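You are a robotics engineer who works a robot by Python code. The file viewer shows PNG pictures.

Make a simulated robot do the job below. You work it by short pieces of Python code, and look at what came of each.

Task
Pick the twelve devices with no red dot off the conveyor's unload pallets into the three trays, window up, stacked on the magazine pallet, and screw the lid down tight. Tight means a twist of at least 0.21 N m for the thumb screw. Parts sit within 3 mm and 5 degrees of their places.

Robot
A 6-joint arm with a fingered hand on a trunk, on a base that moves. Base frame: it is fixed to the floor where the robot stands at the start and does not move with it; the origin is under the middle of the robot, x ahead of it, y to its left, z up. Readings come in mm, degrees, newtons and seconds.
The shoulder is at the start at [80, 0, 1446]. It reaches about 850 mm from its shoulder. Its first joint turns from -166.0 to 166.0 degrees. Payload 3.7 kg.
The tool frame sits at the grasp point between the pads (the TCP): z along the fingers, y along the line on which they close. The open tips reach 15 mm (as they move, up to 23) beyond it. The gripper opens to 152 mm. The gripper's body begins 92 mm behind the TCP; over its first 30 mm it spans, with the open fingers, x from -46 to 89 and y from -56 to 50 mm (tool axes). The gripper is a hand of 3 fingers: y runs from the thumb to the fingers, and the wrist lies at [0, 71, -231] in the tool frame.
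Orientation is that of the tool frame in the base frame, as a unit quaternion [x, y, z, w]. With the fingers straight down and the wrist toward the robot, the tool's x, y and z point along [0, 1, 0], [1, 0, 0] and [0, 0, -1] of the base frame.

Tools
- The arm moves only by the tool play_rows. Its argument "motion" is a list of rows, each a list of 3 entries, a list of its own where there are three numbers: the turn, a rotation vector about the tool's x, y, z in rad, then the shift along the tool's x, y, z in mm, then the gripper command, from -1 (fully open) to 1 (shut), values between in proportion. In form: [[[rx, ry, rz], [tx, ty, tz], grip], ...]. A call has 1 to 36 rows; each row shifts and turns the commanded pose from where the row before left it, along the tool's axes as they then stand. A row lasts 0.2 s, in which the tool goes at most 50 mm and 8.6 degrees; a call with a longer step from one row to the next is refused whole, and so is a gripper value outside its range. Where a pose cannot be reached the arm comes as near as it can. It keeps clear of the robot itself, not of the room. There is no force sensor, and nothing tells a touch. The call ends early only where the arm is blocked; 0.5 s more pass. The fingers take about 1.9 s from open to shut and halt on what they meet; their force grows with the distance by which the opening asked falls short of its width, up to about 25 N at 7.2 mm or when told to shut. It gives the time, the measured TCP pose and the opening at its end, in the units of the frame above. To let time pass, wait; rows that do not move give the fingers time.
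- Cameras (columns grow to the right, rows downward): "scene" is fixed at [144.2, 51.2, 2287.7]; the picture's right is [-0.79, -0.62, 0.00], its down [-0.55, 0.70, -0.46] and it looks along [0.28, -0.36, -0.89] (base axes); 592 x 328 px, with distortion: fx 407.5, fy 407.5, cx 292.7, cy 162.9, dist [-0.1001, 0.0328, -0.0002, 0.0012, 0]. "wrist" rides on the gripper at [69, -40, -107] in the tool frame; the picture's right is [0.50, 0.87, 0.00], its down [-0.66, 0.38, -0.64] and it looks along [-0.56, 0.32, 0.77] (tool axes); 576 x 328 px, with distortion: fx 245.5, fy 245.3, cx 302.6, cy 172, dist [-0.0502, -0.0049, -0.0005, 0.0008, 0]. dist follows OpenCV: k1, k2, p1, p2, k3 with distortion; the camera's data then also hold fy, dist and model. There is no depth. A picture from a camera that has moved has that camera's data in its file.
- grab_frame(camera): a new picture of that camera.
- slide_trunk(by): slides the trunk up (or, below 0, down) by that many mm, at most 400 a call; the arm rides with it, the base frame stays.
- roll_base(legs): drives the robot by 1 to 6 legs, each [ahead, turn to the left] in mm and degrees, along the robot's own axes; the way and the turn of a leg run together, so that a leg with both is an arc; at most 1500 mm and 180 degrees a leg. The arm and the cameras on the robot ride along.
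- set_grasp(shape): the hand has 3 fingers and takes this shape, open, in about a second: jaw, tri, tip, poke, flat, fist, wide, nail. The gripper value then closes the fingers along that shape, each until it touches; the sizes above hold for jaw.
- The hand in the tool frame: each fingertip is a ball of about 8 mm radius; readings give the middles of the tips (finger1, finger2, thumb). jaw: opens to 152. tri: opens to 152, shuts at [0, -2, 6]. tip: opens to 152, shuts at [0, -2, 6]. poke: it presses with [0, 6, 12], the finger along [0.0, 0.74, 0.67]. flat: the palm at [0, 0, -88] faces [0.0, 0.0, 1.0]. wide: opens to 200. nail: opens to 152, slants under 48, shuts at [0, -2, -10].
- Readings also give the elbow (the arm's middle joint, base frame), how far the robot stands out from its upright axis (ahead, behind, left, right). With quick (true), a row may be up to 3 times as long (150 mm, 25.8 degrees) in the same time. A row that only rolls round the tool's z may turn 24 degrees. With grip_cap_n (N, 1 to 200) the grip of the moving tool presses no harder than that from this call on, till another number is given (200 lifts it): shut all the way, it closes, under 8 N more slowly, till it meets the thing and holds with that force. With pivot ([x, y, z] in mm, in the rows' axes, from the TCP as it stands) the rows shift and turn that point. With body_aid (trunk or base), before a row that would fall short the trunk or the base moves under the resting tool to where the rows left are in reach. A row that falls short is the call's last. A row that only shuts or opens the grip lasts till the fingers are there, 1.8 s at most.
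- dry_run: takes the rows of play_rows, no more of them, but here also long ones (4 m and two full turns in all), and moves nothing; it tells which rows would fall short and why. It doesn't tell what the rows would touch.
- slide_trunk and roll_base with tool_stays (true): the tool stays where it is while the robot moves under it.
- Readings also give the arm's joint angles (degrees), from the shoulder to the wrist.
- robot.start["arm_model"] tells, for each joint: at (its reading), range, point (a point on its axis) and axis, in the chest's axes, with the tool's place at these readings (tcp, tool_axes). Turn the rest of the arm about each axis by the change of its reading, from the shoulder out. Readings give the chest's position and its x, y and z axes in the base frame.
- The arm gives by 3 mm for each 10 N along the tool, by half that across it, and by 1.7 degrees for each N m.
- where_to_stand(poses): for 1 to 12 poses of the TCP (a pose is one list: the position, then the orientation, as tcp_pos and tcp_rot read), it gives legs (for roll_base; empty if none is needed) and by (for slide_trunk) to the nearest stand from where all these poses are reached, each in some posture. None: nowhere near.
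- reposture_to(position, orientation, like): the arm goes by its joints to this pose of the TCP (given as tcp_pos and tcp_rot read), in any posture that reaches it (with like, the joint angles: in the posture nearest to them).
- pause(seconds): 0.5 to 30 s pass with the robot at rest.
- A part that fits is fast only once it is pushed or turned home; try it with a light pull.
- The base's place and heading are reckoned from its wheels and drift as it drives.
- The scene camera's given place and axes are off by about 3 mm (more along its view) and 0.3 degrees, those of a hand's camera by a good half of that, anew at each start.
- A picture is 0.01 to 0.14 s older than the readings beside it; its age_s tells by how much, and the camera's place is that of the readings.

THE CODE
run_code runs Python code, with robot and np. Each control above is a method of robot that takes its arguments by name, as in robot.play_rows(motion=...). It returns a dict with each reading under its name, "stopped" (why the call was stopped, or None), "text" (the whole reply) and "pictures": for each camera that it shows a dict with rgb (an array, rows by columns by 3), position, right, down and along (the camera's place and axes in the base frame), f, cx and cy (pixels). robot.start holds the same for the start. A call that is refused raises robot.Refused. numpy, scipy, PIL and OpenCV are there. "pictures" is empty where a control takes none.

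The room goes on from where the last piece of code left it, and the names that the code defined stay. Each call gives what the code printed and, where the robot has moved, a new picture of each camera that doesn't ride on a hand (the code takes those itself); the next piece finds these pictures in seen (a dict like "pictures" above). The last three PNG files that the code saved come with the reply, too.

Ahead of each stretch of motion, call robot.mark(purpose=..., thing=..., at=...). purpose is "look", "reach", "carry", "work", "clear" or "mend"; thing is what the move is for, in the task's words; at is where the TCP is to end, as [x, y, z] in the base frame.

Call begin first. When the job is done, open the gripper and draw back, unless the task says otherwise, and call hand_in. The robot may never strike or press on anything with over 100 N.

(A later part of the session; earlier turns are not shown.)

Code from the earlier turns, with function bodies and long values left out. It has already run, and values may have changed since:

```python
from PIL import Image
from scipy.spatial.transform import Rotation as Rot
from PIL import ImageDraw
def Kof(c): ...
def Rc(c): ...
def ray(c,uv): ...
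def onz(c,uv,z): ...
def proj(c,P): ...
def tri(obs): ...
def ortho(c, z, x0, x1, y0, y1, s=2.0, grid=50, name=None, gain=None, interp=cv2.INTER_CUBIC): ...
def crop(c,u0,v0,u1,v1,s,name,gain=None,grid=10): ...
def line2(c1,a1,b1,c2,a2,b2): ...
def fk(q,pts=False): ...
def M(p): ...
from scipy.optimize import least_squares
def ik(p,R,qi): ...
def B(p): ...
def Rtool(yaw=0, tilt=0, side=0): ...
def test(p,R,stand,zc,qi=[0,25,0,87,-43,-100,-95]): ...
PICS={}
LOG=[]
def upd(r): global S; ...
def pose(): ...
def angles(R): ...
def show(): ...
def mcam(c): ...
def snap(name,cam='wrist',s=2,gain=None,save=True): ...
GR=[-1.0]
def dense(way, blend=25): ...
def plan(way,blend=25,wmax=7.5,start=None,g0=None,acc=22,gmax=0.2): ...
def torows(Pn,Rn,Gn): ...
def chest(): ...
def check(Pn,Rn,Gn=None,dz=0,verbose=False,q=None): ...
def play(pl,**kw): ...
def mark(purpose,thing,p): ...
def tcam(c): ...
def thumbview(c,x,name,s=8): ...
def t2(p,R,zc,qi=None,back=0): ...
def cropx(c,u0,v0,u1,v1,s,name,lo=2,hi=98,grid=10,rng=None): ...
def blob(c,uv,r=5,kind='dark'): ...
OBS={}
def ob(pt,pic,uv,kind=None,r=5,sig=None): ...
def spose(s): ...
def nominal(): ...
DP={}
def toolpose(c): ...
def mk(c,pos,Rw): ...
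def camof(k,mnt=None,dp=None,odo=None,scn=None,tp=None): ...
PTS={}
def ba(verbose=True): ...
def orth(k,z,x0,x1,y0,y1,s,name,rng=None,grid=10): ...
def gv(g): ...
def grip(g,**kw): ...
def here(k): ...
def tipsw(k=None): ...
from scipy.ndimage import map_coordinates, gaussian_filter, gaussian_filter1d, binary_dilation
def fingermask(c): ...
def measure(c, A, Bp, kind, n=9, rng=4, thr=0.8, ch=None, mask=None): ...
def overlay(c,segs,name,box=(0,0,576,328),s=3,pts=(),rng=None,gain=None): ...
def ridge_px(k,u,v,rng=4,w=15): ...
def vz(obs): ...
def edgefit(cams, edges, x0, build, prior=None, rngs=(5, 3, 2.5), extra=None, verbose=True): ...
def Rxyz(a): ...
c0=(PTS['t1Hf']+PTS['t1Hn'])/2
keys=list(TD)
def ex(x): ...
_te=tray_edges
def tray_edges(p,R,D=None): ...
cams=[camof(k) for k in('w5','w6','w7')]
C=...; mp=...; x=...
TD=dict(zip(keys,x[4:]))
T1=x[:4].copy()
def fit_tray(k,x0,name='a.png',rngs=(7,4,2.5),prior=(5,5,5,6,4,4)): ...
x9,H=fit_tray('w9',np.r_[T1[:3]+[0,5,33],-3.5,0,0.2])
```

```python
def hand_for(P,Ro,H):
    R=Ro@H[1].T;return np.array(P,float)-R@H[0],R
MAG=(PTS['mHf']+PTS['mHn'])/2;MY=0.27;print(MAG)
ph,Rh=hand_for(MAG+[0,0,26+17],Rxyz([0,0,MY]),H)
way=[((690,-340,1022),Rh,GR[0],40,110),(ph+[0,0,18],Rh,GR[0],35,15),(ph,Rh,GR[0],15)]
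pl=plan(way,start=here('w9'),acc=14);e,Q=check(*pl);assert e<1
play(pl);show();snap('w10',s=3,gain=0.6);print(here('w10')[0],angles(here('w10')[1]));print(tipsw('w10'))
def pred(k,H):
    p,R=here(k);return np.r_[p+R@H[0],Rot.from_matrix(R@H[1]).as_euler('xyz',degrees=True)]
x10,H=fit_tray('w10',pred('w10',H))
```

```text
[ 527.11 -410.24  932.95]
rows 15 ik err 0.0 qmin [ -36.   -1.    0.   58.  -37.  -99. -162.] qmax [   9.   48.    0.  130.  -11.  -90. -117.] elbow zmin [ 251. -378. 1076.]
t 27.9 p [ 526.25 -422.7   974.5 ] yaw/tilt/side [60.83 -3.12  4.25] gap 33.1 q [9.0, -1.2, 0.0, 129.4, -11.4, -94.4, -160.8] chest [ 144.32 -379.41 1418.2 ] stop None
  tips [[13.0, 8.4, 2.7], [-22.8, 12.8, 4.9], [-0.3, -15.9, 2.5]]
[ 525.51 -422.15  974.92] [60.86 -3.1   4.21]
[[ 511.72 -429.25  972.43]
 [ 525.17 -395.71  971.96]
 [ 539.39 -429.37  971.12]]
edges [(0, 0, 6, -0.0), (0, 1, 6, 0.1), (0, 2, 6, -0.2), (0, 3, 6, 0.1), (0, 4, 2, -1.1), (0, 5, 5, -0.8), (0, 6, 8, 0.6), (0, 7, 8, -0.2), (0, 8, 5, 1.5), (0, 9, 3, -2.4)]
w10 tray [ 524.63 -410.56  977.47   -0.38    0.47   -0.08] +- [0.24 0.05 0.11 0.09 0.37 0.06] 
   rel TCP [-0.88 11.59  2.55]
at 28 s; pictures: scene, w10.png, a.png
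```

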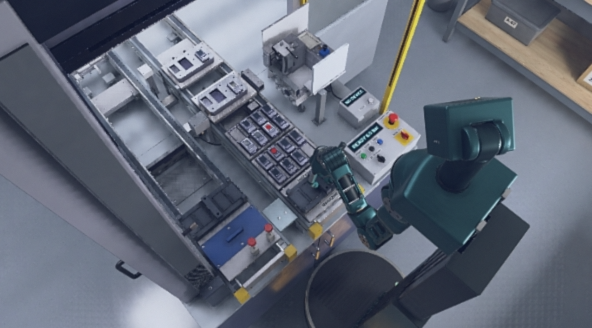

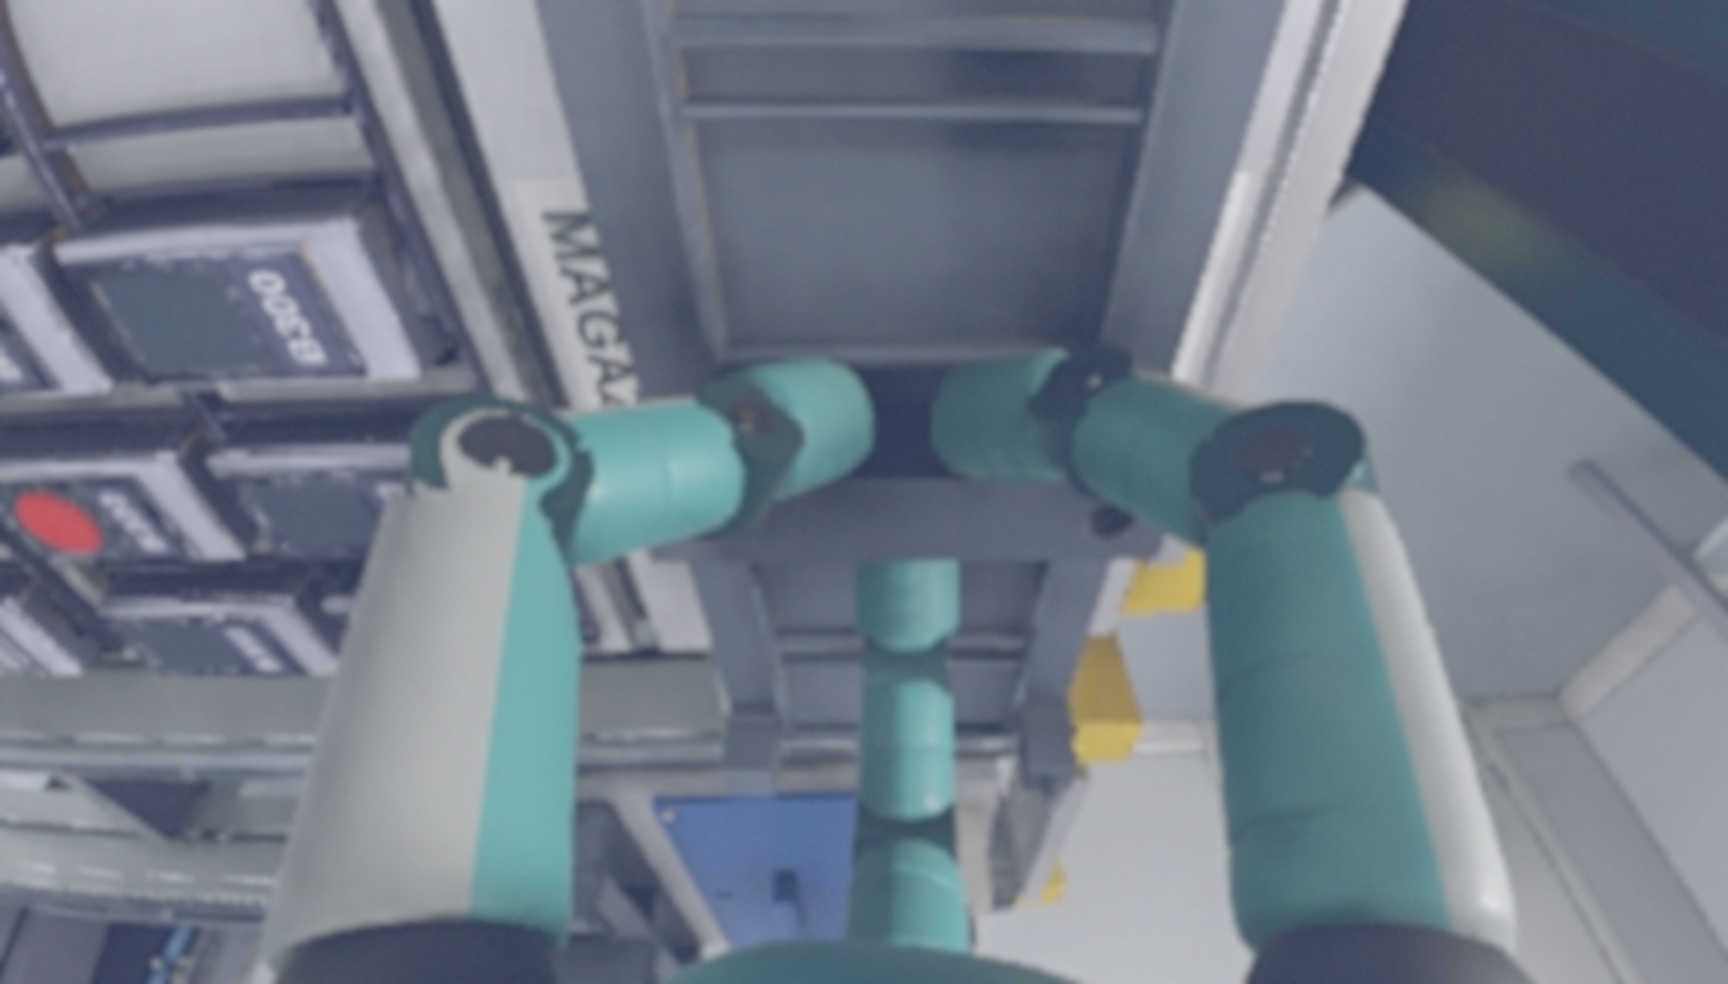

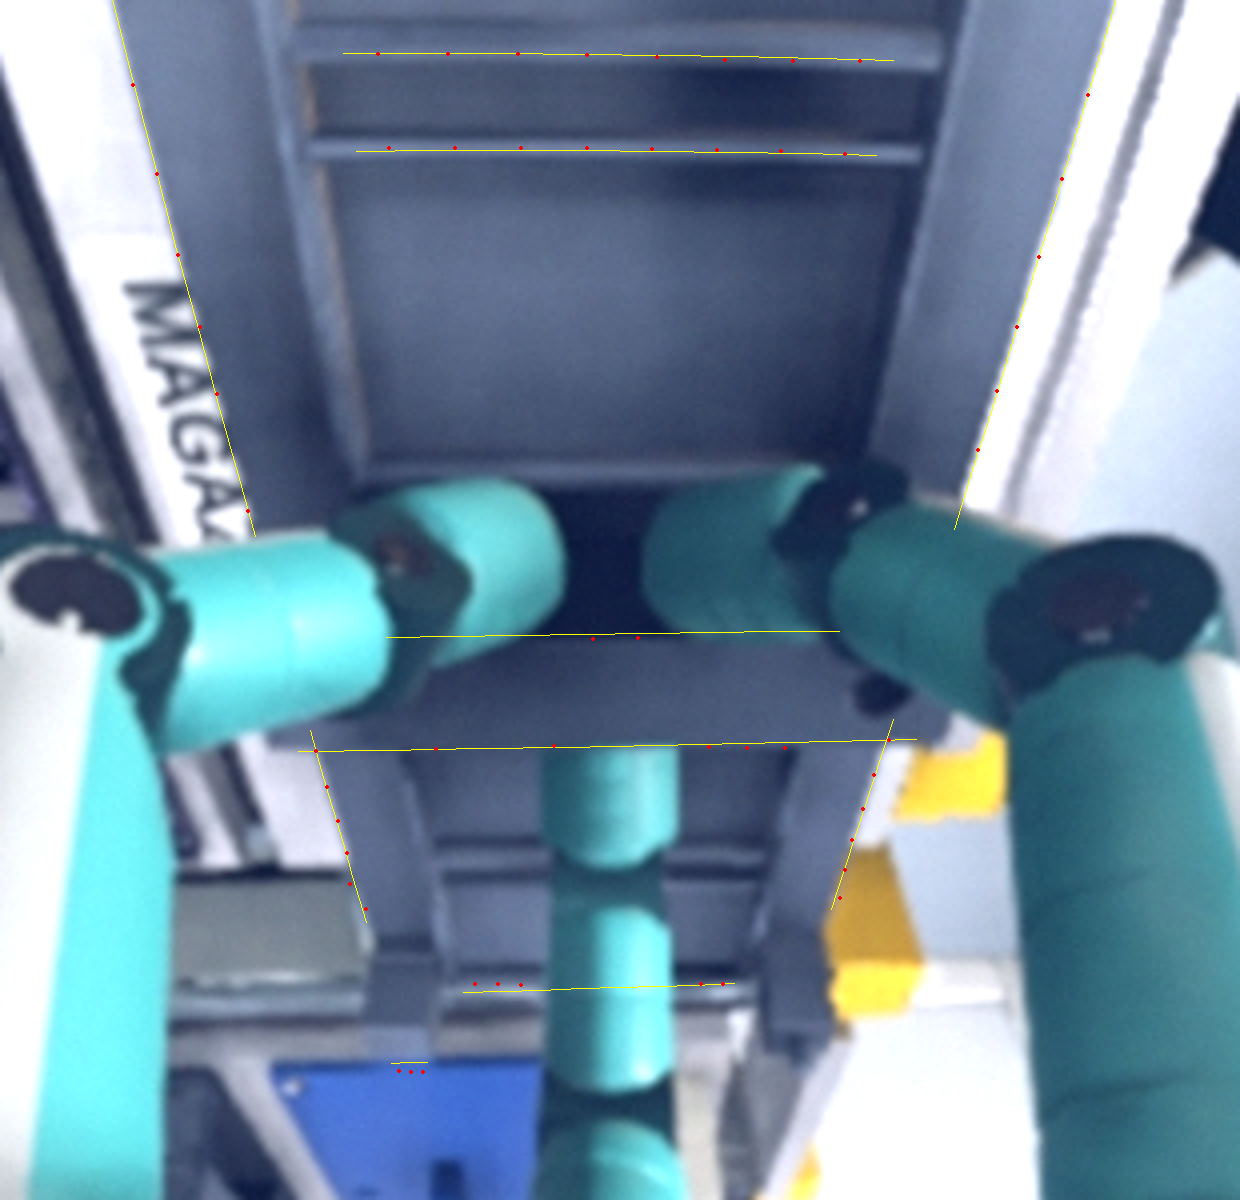

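```python
c=camof('w10')
print('red1',proj(c,PTS['red1']),blob(PICS['w10'],(19.5,174),19,'red'))
print('lFR',proj(c,PTS['lFR']),blob(PICS['w10'],(223,271.5),4,'light'));print('lHf',proj(c,PTS['lHf']),blob(PICS['w10'],(240,297.5),4))
print(onz(c,blob(PICS['w10'],(19.5,174),19,'red'),PTS['red1'][2]),PTS['red1'])
for k in ('w2','w3','w4','w5','w6','w7'): print(k,DP.get(k))
for l in LOG: print(l['time_s'],l['chest position'],l['robot x, y, heading'])
# magazine pins in the earlier pictures
A=orth('w3',933,555,590,-540,-500,15,None,grid=5);Bm=orth('w3',933,465,500,-320,-280,15,None,grid=5);Cc=orth('w2',933,555,590,-540,-500,15,None,grid=5);Dd=orth('w2',933,465,500,-320,-280,15,None,grid=5)
I=Image.new('RGB',(1200,1050));I.paste(A,(0,0));I.paste(Bm,(600,0));I.paste(Cc,(0,525));I.paste(Dd,(600,525));I.save('a.png')
```

```text
red1 [[ 18.51 173.22]] (np.float64(18.950418606637907), np.float64(174.0144376575114))
lFR [[222.82 270.19]] (np.float64(219.37618614324714), np.float64(273.00974912257897))
lHf [[240.67 296.92]] (np.float64(240.9704406023424), np.float64(297.7488380739914))
[ 742.23 -381.88  942.57] [ 741.95 -382.73  942.57]
w2 [ 0.27 -0.2  -0.17 -0.05 -0.02 -0.02]
w3 [-0.   -0.03  0.07 -0.02 -0.01  0.01]
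w4 [-0.4   0.03  0.04  0.02  0.02 -0.01]
w5 [-0.2   0.09  0.47  0.03  0.03  0.01]
w6 [ 0.06 -0.03 -0.12 -0.01 -0.01 -0.01]
w7 [ 0.26  0.12 -0.41  0.   -0.   -0.01]
3.1 [-0.0, 0.8, 1446.0] [0.8, -0.5, 0.3]
13.1 [79.8, -399.1, 1446.4] [80.9, -400.5, -6.4]
15.7 [80.4, -398.4, 1445.9] [80.9, -400.5, -6.4]
17.2 [80.5, -398.3, 1445.9] [80.9, -400.5, -6.4]
19.1 [80.4, -398.2, 1445.9] [80.9, -400.5, -6.4]
20.3 [80.4, -398.3, 1445.9] [80.9, -400.5, -6.4]
21.3 [79.8, -398.8, 1418.8] [80.9, -400.5, -6.4]
22.3 [80.2, -398.6, 1418.8] [80.9, -400.5, -6.4]
23.4 [80.8, -398.7, 1417.7] [80.9, -400.5, -6.4]
24.5 [81.7, -397.4, 1418.2] [80.9, -400.5, -6.4]
27.9 [81.8, -397.6, 1418.2] [80.9, -400.5, -6.4]
at 28 s; pictures: a.png
```

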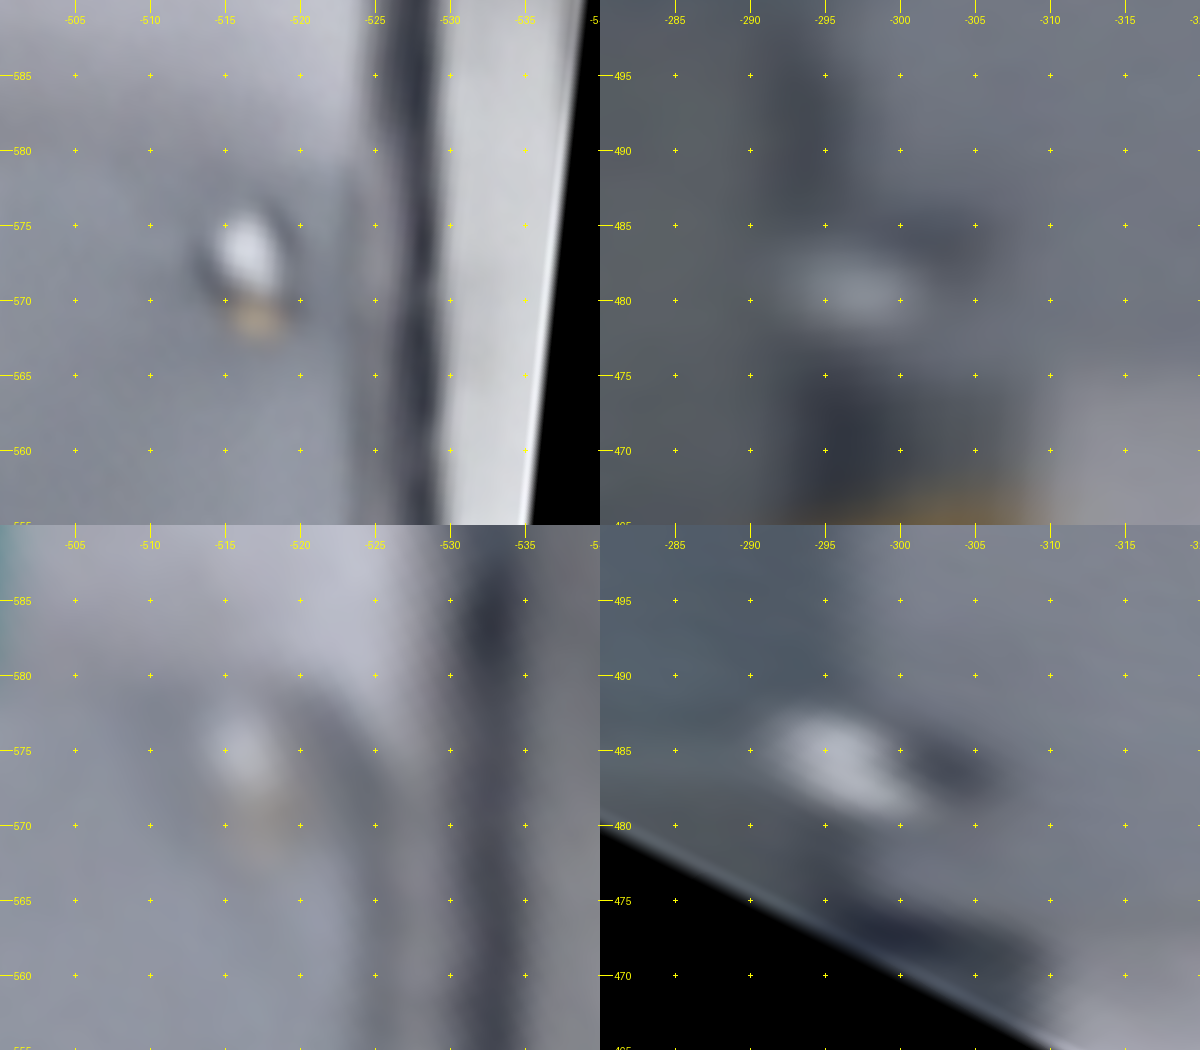

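```python
_,H9=fit_tray('w9',x9,None)
H=((H9[0]+H[0])/2,Rot.from_matrix([H9[1],H9[1],H[1]]).mean().as_matrix())
ph,Rh=hand_for(MAG+[0,0.3,25.5],Rxyz([0,0,MY]),H)
pl=plan([(ph+[0,0,10],Rh,GR[0],8,0),(ph,Rh,GR[0],4)],start=here('w10'));e,Q=check(*pl);assert e<1
play(pl);show();snap('w11',s=3,gain=0.6);print('asked',ph,angles(Rh));print(here('w11')[0],angles(here('w11')[1]));print(tipsw('w11'))
x11,H11=fit_tray('w11',pred('w11',H))
```

```text
edges [(0, 0, 7, -0.2), (0, 1, 6, 0.3), (0, 2, 5, -0.4), (0, 3, 5, 0.4), (0, 4, 2, -0.7), (0, 5, 11, -0.7), (0, 6, 8, 0.6), (0, 7, 8, -0.1), (0, 8, 5, -0.1), (0, 9, 3, 0.3)]
w9 tray [ 706.06  -61.03 1031.85   -4.22   -3.09   -0.73] +- [0.13 0.05 0.09 0.06 0.19 0.07] 
   rel TCP [-0.78 11.59  2.26]
rows 4 ik err 0.0 qmin [   9.   -3.    0.  126.  -11.  -94. -161.] qmax [   9.   -1.    0.  130.  -11.  -89. -160.] elbow zmin [ 242. -377. 1076.]
t 29.1 p [ 528.68 -420.18  955.4 ] yaw/tilt/side [61.49 -3.03  4.46] gap 33.6 q [9.1, -2.5, 0.0, 126.0, -10.7, -89.6, -160.1] chest [ 143.71 -379.4  1418.2 ] stop None
  tips [[13.0, 8.4, 2.7], [-22.8, 12.8, 4.9], [-0.3, -15.9, 2.5]]
asked [ 528.03 -421.42  955.57] [61.23 -2.86  4.34]
[ 528.58 -419.64  955.39] [61.47 -2.99  4.56]
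[[ 514.87 -426.87  952.82]
 [ 527.97 -393.19  952.61]
 [ 542.55 -426.69  951.59]]
edges [(0, 0, 7, -0.2), (0, 1, 6, 0.1), (0, 2, 6, 0.1), (0, 3, 6, -0.0), (0, 4, 2, -1.2), (0, 5, 5, -0.4), (0, 6, 8, 0.7), (0, 7, 8, -0.3), (0, 8, 5, 0.4)]
w11 tray [ 529.35 -407.99  957.72   -0.18    2.88    0.29] +- [0.22 0.05 0.09 0.07 0.32 0.05] 
   rel TCP [ 0.77 11.66  2.32]
at 29 s; pictures: scene, w11.png, a.png
```

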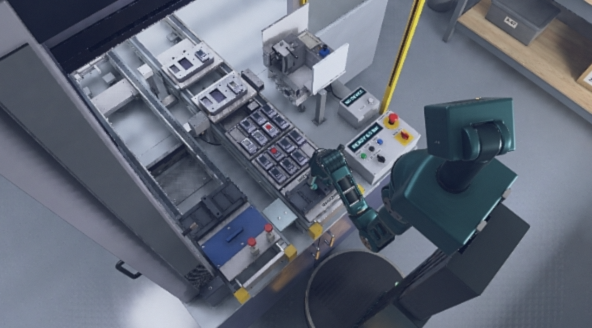

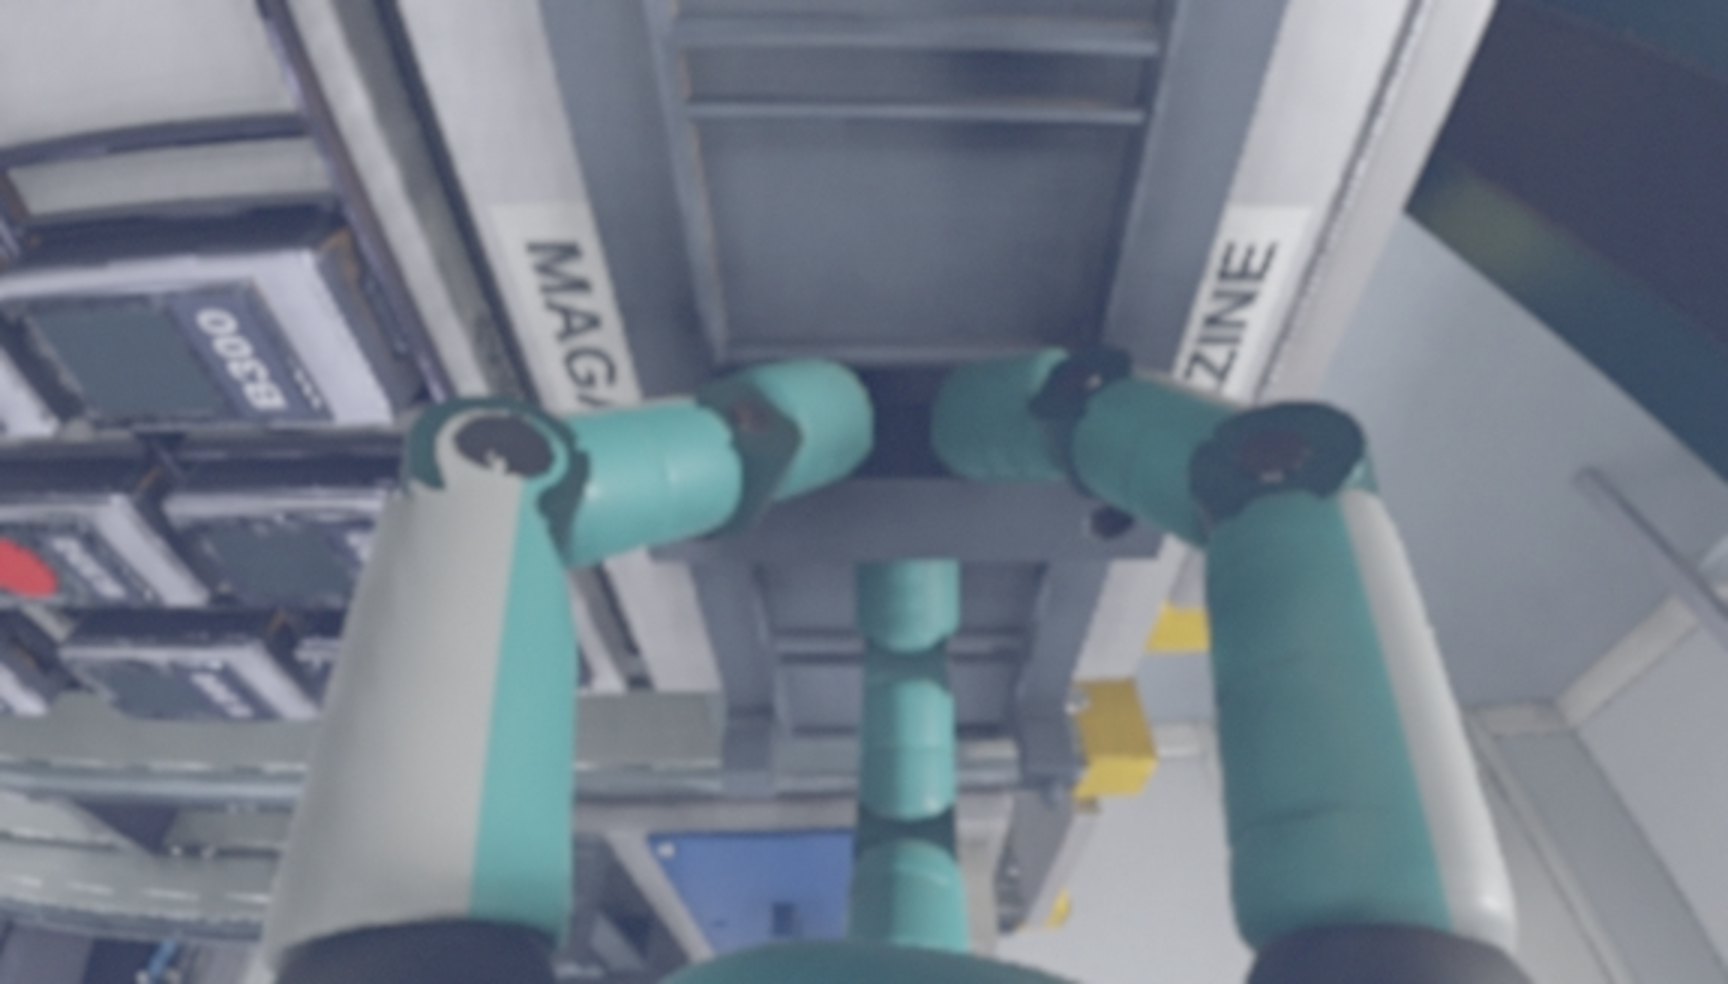

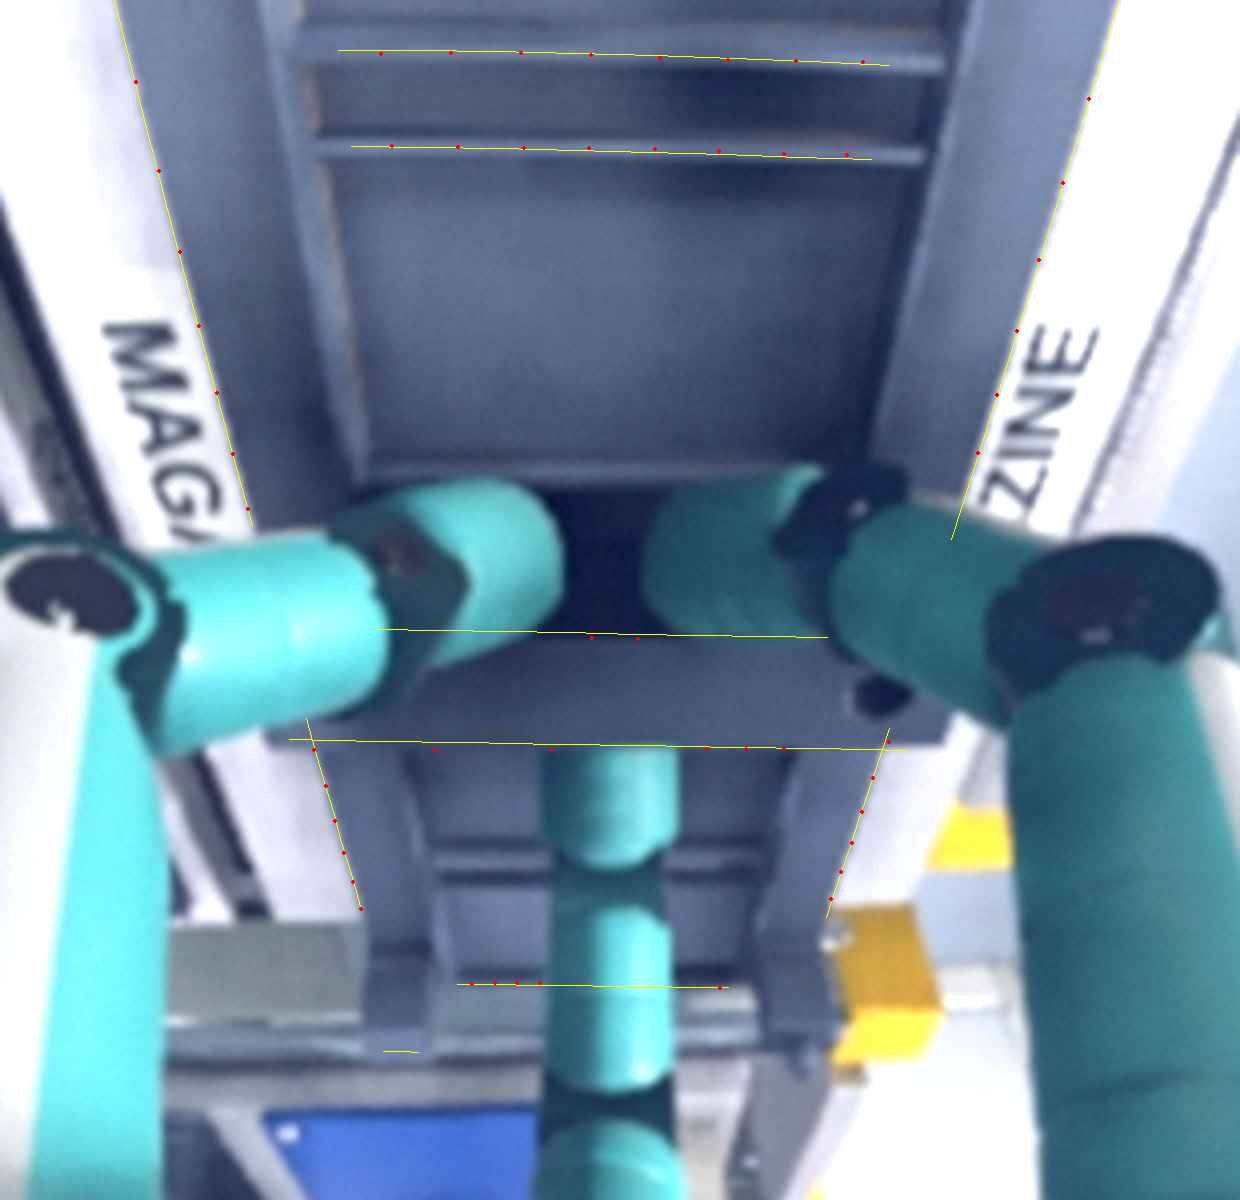

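```python
mark('clear','first tray',(545,-420,1000))
grip(gv(56));p,R=here('w11')
pl=plan([(p+[0,0,18],R,GR[0],20,8),((545,-425,1002),Rtool(60),GR[0],30)],start=(p,R))
play(pl);show();snap('w12',s=3,gain=0.7)
x12,_=fit_tray('w12',np.r_[MAG+[0,0,25.5],0,0,.27],prior=(4,4,4,2,1,2))
```

```text
t 31.4 p [ 545.3 -426.5 1002.4] yaw/tilt/side [59.87 -0.06 -0.32] gap 56.6 q [5.5, 2.1, 0.0, 131.3, -17.5, -96.4, -160.6] chest [ 142.76 -381.08 1419.4 ] stop None
  tips [[31.0, 18.1, 5.9], [-32.1, 17.9, 5.8], [-0.3, -36.4, 6.7]]
edges [(0, 0, 7, 0.3), (0, 1, 6, -0.4), (0, 2, 6, 0.3), (0, 3, 6, -0.2), (0, 4, 7, 1.0), (0, 5, 15, 0.2), (0, 6, 8, -0.0), (0, 7, 8, -0.4), (0, 8, 5, -0.2)]
w12 tray [ 529.18 -410.81  958.04   -0.4     1.19    0.28] +- [0.18 0.07 0.15 0.13 0.32 0.07] 
   rel TCP [-16.26  15.52 -44.62]
at 31 s; pictures: scene, w12.png, a.png
```

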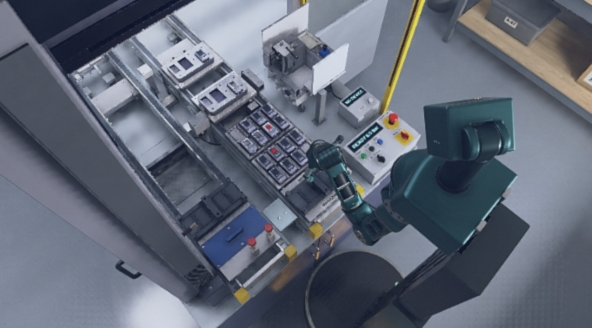

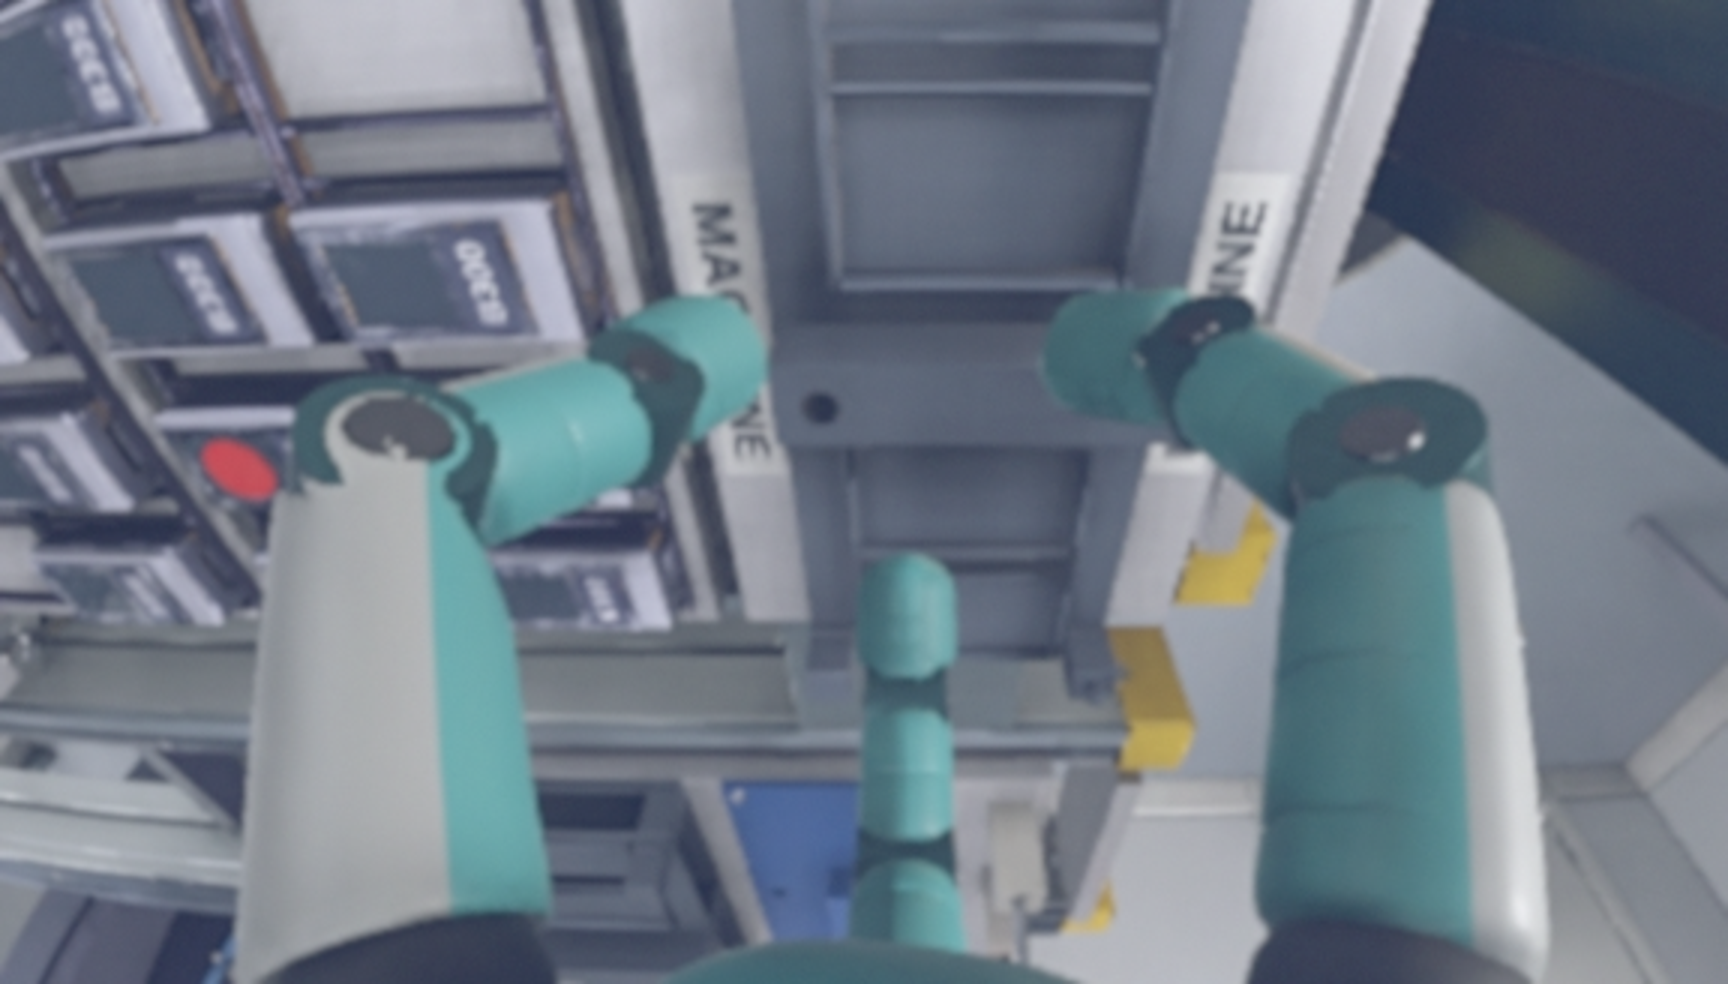

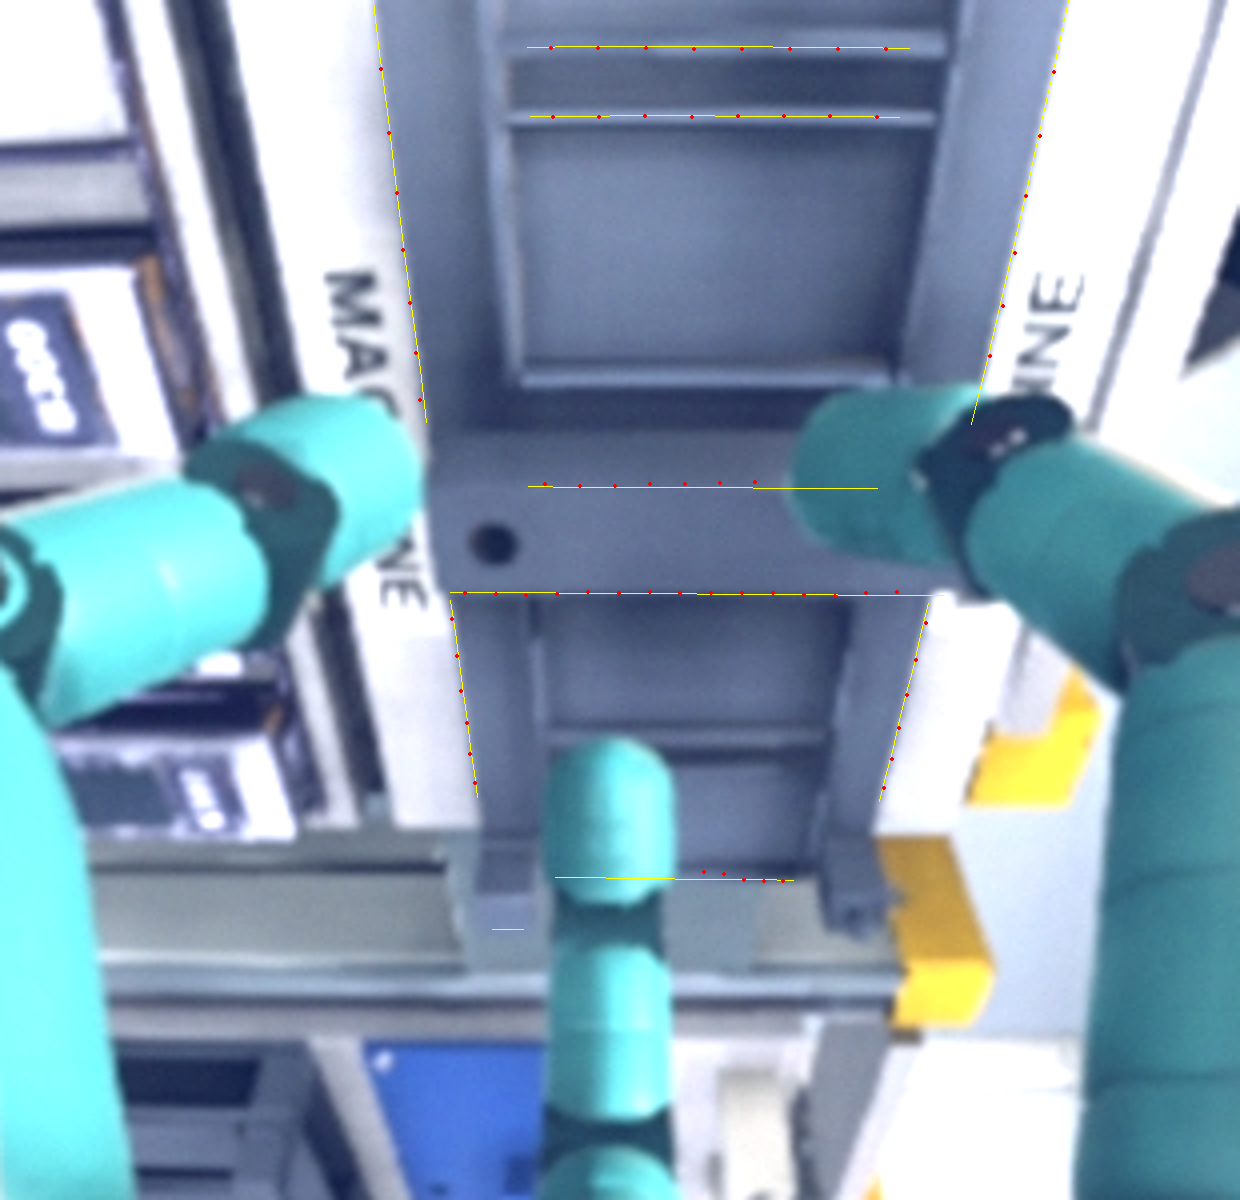

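```python
ob('red1','w12',(79.5,156),'red',17);ob('red1','w10',(19.5,174),'red',19)
ob('lHf','w10',(240,297.5),'dark',4,0.6);ob('lHf','w12',(259.5,297),'dark',4,0.6)
ba(['red1','mHf','mHn']);print(DP['w12'])
print('tray hole',onz(camof('w12'),blob(PICS['w12'],(273.5,135.5),9),958.5))
DEV={}
for r_,u in zip((1,2,3,4),(658.5,730.5,824,896)):
    for c_,v in zip((1,2,3,4),(-330,-383.5,-437,-490.5)):
        if (r_,c_) not in((1,4),(4,1)): DEV[(r_,c_)]=np.array([u,v,942.3,0.25])
DD=dict(L=62.,W=34.)
def dev_edges(p,R,L=None,W=None,n=1):
    a=(L or DD['L'])/2;b=(W or DD['W'])/2
    E=[((-a+3,-b,0),(a-3,-b,0),(0,1,0),10*n),((-a+3,b,0),(a-3,b,0),(0,-1,0),10*n),((-a,-b+3,0),(-a,b-3,0),(1,0,0),6*n),((a,-b+3,0),(a,b-3,0),(-1,0,0),6*n)]
    return [(p+R@np.array(A_,float),p+R@np.array(B_,float),R@np.array(k,float),n_) for A_,B_,k,n_ in E]
segs=[e[:2] for d in DEV.values() for e in dev_edges(d[:3],Rxyz([0,0,d[3]]))]
overlay(camof('w12'),segs,'a.png',(0,0,260,230),6,gain=.8)
overlay(camof('w4'),segs,'b.png',(0,0,340,170),5,gain=.8)
overlay(camof('w11'),segs,'c.png',(0,50,180,250),7,gain=.8)
```

```text
mount [-1.19  2.01  0.71 -0.06 -0.17 -0.04] +- [0.77 0.92 1.53 0.07 0.1  0.09] 
odo [-1.58  9.48  0.67] scene [ 1.78 -4.01 -1.45 -0.2  -0.19 -0.2 ] cost 14.89521471739002
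mHf [ 564.86 -410.06  933.25] +- [0.9 0.7 1.6] {'s0': [-0.1, 0.1], 'w1': [-0.1, -0.1], 'w3': [-0.1, -0.0], 'w4': [0.0, 0.0]}
mHn [ 489.12 -410.37  933.16] +- [0.8 0.7 1.6] {'s0': [0.2, 0.1], 'w2': [-0.1, 0.0], 'w3': [0.1, 0.0], 'w4': [-0.0, 0.0]}
red1 [ 741.67 -382.83  942.92] +- [1.1 0.8 1.7] {'s0': [-0.1, -0.0], 'w0': [0.1, -0.0], 'w1': [-0.0, -0.0], 'w10': [-0.0, -0.0], 'w12': [-0.0, -0.0], 'w2': [0.1, 0.0], 'w4': [0.0, 0.0]}
[-0.04 -0.07 -0.03 -0.01  0.    0.01]
tray hole [ 565.61 -410.95  958.5 ]
at 31 s; pictures: a.png, b.png, c.png
```

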